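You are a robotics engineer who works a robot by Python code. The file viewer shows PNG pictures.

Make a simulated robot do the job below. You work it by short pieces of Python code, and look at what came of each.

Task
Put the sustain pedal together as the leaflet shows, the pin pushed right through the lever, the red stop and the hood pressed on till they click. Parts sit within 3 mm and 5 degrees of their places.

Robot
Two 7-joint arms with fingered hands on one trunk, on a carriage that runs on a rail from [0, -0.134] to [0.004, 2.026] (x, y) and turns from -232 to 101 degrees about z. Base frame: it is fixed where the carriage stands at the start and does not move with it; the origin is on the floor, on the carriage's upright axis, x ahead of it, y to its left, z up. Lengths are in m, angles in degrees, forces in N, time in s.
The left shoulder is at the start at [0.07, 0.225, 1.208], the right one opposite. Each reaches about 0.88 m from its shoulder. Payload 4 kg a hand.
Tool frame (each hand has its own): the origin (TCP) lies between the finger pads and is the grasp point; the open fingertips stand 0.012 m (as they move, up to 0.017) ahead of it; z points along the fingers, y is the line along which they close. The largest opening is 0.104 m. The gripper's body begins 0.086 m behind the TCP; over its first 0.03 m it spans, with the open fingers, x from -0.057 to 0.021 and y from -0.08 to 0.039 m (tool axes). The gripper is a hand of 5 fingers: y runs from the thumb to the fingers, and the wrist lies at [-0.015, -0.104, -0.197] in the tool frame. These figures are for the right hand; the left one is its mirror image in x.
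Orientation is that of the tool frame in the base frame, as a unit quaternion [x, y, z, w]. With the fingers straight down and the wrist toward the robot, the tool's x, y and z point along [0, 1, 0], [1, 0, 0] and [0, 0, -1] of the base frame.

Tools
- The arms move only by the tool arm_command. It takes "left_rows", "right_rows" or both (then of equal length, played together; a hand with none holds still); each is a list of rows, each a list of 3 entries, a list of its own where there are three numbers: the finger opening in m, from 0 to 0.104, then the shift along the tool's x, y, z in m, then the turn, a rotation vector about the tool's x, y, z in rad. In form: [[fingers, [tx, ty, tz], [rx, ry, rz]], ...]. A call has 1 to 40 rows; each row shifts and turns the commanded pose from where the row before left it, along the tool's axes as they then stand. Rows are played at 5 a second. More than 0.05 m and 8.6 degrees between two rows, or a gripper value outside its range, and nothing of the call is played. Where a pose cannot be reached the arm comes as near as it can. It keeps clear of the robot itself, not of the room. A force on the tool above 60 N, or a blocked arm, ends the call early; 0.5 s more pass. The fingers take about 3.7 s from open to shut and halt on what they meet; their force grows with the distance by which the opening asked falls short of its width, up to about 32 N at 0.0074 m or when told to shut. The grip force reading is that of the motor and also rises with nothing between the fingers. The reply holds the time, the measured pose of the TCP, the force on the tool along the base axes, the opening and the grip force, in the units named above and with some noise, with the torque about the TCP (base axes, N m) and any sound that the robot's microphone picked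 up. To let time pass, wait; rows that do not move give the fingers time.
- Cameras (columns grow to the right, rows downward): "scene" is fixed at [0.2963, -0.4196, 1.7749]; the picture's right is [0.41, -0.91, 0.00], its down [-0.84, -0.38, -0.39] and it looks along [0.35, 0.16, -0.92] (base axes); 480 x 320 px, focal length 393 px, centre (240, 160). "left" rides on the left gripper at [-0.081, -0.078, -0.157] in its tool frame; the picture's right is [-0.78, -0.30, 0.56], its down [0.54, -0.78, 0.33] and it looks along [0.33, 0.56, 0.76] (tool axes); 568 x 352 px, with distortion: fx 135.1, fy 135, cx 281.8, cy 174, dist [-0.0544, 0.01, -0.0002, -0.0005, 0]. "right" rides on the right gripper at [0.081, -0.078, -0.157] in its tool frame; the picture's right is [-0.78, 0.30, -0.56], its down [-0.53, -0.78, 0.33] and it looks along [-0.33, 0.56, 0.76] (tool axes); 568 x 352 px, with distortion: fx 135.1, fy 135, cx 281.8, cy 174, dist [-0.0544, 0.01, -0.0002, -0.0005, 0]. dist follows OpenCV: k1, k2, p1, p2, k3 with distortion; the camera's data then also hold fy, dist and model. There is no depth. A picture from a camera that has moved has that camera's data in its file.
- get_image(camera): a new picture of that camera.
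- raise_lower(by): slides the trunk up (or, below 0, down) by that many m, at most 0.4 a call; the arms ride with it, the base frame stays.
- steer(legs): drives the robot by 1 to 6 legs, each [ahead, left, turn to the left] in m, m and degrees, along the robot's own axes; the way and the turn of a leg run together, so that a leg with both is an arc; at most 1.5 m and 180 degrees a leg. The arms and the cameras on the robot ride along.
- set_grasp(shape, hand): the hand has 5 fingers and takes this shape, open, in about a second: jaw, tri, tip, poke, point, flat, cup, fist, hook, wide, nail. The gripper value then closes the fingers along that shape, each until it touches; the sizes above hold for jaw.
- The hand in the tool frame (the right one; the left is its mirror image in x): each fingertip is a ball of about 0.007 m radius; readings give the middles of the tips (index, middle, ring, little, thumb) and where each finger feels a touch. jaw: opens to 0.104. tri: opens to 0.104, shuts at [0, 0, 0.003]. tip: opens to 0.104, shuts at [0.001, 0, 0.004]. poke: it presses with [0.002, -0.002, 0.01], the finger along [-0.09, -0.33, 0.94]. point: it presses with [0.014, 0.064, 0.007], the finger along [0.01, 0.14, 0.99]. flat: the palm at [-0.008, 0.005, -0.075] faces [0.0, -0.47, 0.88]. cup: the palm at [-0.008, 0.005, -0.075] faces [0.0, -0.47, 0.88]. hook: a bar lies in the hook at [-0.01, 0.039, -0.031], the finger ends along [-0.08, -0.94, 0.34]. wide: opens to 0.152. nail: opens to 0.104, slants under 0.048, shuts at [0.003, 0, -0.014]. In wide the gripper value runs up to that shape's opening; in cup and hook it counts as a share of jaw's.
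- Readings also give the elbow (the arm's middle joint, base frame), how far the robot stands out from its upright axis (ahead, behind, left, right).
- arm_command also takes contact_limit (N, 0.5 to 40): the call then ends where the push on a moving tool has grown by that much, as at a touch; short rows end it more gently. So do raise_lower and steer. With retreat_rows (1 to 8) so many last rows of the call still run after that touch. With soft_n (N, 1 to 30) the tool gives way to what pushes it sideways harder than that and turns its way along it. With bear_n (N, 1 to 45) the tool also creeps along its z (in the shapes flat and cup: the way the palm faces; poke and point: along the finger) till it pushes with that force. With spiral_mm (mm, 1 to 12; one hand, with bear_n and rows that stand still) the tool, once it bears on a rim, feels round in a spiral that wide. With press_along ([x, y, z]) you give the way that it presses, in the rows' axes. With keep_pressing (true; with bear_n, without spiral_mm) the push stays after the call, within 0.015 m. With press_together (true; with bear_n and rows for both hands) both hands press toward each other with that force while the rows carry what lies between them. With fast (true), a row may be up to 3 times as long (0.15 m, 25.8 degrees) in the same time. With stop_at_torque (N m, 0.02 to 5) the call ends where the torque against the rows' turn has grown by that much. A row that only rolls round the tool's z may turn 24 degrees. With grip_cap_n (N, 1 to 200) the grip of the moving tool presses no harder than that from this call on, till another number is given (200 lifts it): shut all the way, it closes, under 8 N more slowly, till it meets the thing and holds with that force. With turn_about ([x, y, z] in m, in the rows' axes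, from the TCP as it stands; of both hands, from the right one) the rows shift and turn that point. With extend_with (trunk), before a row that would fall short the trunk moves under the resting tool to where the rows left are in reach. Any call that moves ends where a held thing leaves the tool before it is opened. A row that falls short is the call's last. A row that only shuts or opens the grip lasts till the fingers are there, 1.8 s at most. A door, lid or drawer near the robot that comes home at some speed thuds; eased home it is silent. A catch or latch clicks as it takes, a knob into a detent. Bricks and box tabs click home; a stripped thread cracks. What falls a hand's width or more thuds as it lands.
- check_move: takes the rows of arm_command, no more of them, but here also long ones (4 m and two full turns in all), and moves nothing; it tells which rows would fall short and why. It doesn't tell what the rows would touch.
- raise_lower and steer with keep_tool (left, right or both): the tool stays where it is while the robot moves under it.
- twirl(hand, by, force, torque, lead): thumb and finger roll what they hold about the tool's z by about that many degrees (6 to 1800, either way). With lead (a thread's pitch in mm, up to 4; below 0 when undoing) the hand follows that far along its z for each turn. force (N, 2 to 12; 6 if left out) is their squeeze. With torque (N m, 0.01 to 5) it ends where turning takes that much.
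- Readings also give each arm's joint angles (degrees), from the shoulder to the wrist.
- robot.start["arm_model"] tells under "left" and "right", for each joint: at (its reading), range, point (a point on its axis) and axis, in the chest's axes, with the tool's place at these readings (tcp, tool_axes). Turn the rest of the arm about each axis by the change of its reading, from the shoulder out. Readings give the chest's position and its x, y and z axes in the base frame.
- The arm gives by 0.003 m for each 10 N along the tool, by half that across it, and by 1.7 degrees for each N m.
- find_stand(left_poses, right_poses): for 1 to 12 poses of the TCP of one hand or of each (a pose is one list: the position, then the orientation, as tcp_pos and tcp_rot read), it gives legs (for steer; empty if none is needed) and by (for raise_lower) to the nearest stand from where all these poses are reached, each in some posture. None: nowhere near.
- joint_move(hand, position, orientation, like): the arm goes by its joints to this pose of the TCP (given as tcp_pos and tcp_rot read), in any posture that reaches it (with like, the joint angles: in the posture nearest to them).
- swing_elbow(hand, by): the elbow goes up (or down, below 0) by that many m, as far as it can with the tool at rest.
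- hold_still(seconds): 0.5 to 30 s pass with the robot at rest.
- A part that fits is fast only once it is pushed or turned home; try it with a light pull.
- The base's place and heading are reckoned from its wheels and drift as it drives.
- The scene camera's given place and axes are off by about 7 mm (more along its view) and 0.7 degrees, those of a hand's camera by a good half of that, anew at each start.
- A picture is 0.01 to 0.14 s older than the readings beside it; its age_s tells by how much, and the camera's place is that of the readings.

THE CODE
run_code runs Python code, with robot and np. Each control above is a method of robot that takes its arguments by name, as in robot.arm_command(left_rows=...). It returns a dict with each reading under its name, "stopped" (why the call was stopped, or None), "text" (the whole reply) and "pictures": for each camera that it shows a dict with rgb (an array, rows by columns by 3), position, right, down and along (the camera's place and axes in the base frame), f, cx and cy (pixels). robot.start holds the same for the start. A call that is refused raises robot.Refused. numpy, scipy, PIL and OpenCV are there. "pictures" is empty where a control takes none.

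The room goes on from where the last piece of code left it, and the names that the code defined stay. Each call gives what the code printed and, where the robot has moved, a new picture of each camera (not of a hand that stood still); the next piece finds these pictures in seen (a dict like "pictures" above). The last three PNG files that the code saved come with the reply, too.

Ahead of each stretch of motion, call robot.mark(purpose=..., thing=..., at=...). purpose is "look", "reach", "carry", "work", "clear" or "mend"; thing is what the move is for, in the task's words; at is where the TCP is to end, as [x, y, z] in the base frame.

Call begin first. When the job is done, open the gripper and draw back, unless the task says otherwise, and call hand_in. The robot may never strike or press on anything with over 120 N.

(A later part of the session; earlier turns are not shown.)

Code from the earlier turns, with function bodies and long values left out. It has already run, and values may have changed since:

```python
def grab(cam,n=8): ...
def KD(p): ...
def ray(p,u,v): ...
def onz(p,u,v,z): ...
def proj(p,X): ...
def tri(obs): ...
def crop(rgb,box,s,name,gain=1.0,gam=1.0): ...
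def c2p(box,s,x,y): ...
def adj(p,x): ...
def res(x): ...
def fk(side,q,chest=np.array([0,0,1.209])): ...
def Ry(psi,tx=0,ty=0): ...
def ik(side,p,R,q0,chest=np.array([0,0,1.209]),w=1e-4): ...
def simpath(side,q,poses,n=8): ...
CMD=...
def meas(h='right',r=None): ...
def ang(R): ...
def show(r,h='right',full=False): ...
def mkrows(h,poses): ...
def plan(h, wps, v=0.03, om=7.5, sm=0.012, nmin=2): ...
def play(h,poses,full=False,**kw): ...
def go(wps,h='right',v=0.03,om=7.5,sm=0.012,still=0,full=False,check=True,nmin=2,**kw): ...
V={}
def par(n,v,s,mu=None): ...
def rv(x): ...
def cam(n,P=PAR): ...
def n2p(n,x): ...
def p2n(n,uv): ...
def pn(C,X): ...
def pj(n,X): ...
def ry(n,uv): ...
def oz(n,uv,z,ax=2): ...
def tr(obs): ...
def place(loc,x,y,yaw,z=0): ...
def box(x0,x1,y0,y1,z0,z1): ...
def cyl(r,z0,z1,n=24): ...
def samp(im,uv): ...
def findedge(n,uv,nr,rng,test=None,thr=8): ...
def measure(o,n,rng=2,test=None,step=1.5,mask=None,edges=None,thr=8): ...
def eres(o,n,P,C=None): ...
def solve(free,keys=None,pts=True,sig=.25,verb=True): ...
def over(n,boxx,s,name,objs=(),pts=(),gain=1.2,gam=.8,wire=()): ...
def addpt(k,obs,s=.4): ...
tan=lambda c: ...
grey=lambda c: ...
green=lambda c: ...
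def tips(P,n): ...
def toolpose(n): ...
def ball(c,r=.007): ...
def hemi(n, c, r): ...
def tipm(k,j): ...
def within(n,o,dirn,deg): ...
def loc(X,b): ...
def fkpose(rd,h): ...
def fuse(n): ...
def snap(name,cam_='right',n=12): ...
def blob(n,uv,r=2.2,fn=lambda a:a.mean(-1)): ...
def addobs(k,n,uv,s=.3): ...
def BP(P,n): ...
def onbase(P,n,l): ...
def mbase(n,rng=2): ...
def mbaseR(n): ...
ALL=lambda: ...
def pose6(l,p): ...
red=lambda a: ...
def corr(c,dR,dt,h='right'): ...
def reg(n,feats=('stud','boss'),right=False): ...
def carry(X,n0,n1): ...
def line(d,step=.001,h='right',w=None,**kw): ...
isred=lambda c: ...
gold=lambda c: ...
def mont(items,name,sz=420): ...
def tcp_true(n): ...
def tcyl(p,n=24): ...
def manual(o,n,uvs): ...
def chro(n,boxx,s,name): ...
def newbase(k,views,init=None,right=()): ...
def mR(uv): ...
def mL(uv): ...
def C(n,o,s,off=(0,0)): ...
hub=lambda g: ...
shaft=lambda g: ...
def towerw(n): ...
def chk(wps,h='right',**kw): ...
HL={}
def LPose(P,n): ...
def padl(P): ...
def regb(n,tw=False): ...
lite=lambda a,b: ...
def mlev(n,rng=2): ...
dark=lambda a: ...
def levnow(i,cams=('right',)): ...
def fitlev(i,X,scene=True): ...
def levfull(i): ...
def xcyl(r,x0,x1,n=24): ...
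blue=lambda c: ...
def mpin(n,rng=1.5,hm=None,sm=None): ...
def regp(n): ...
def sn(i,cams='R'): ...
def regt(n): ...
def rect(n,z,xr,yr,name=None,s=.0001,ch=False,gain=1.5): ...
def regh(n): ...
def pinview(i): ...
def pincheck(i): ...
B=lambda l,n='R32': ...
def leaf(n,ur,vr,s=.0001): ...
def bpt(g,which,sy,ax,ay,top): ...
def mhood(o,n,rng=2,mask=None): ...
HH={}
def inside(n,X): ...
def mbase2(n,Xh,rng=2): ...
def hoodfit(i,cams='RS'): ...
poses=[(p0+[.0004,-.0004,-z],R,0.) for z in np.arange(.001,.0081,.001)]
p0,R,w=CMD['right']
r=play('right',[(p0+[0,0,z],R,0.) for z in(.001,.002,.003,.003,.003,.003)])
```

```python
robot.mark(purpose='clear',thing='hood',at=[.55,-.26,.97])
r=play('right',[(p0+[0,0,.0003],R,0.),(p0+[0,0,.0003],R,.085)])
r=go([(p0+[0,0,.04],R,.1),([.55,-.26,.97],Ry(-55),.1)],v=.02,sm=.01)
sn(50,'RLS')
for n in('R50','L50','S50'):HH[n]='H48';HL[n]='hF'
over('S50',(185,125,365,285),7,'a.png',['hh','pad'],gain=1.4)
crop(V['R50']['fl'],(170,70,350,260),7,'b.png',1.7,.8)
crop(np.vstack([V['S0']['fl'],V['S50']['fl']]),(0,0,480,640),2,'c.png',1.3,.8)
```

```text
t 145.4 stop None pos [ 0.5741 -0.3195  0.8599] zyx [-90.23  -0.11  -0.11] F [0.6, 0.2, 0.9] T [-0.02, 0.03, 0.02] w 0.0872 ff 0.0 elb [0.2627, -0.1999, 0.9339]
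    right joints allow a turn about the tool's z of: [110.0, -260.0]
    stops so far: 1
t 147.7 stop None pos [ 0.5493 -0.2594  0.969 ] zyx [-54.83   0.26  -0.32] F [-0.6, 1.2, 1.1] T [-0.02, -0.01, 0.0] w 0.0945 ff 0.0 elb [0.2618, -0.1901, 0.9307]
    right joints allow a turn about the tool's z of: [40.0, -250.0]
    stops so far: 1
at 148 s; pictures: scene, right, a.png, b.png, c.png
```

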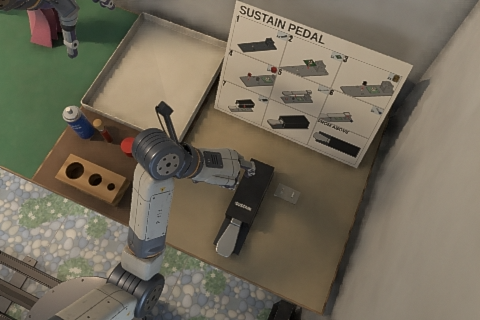

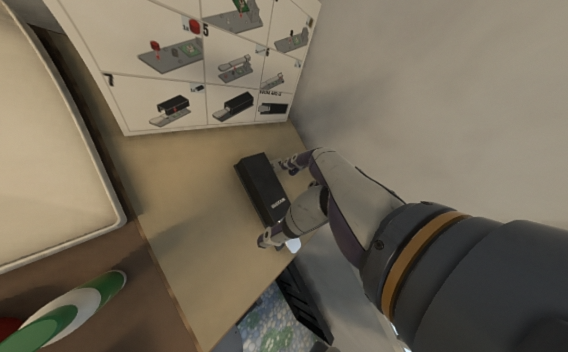

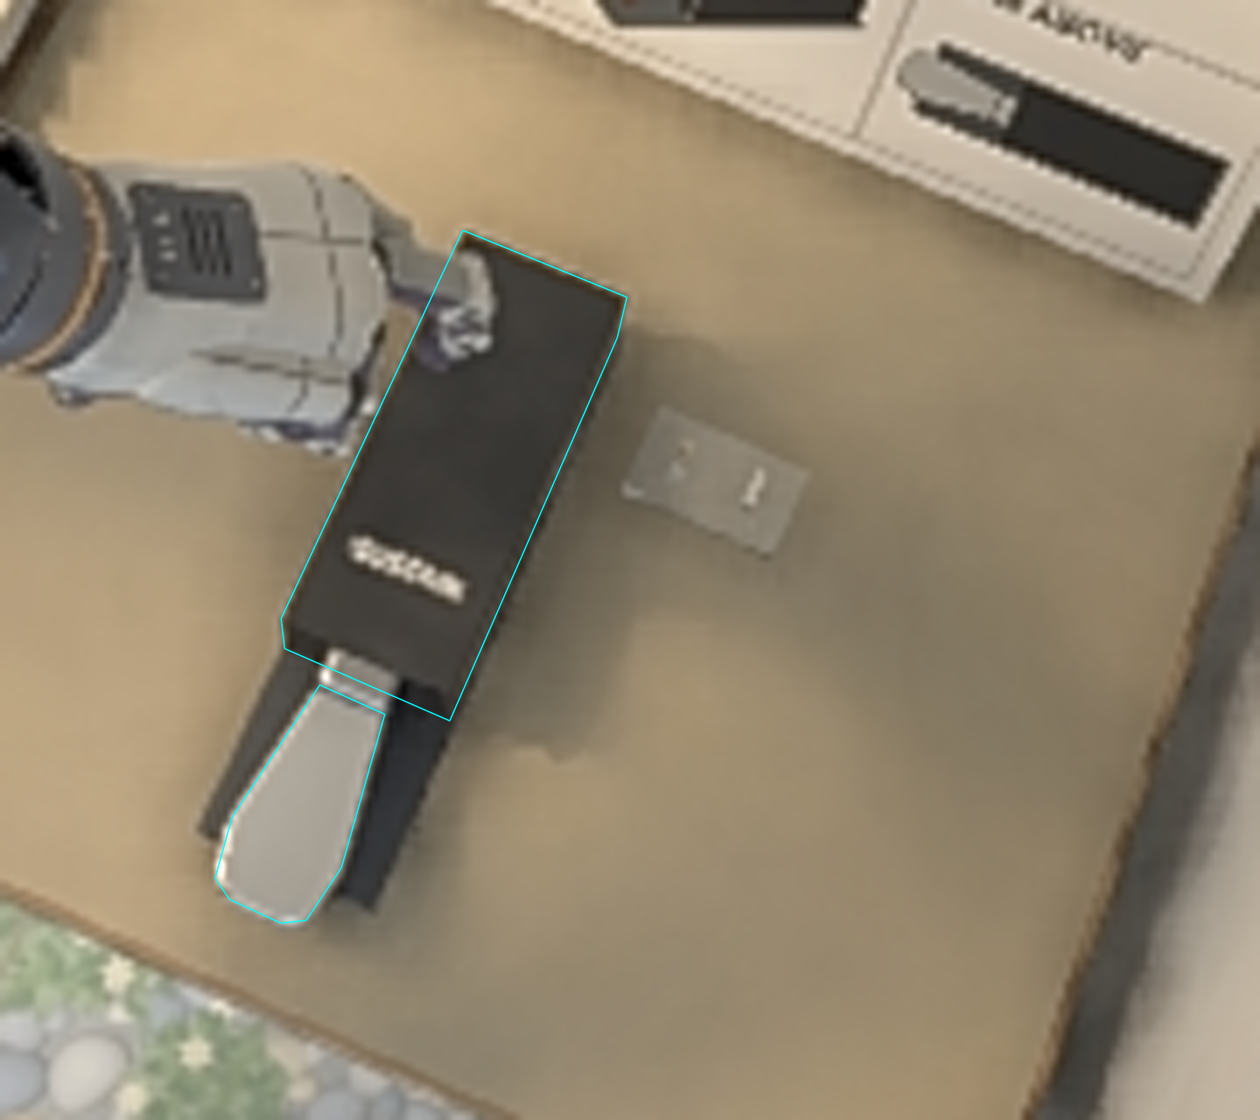

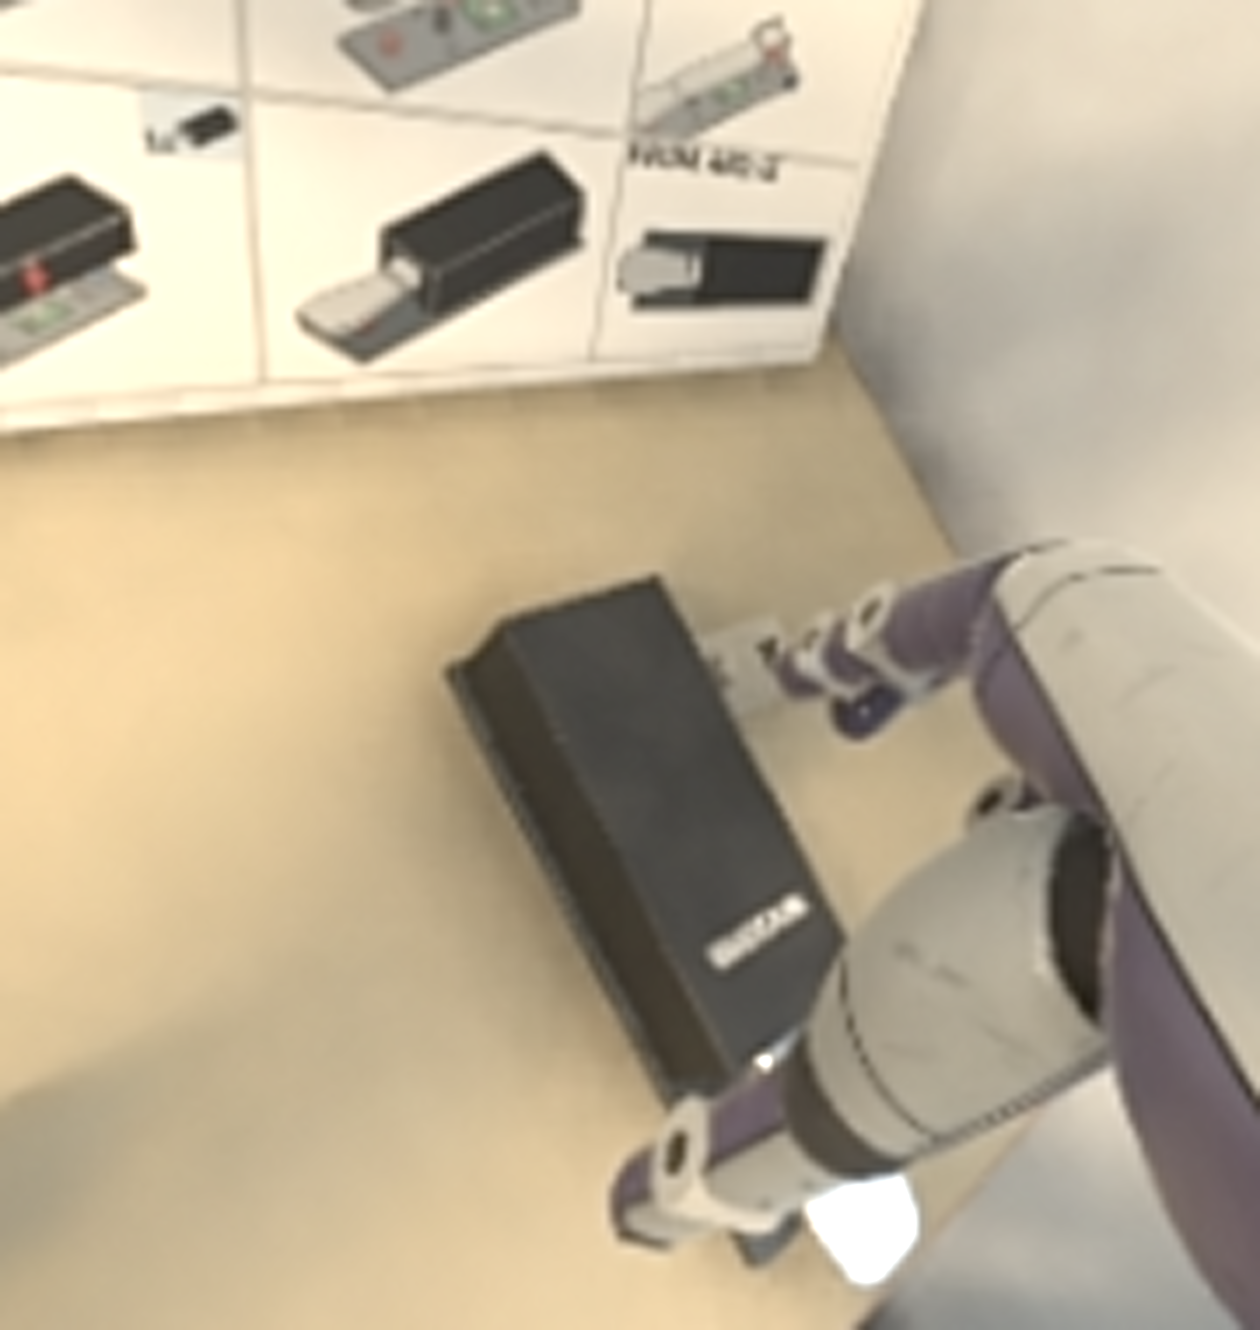

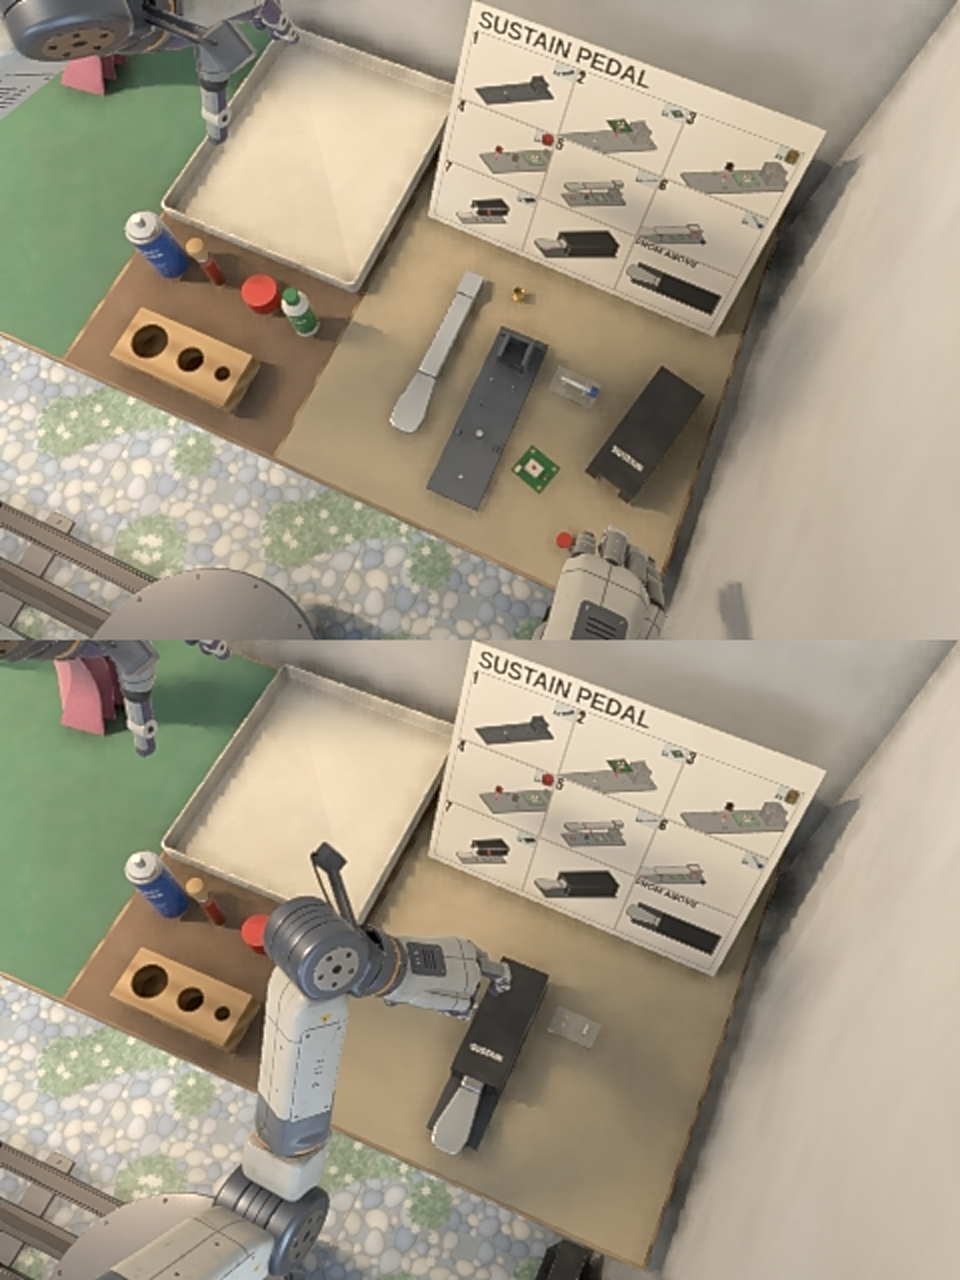

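Request:
hand_in()

```text
Handed in.
```

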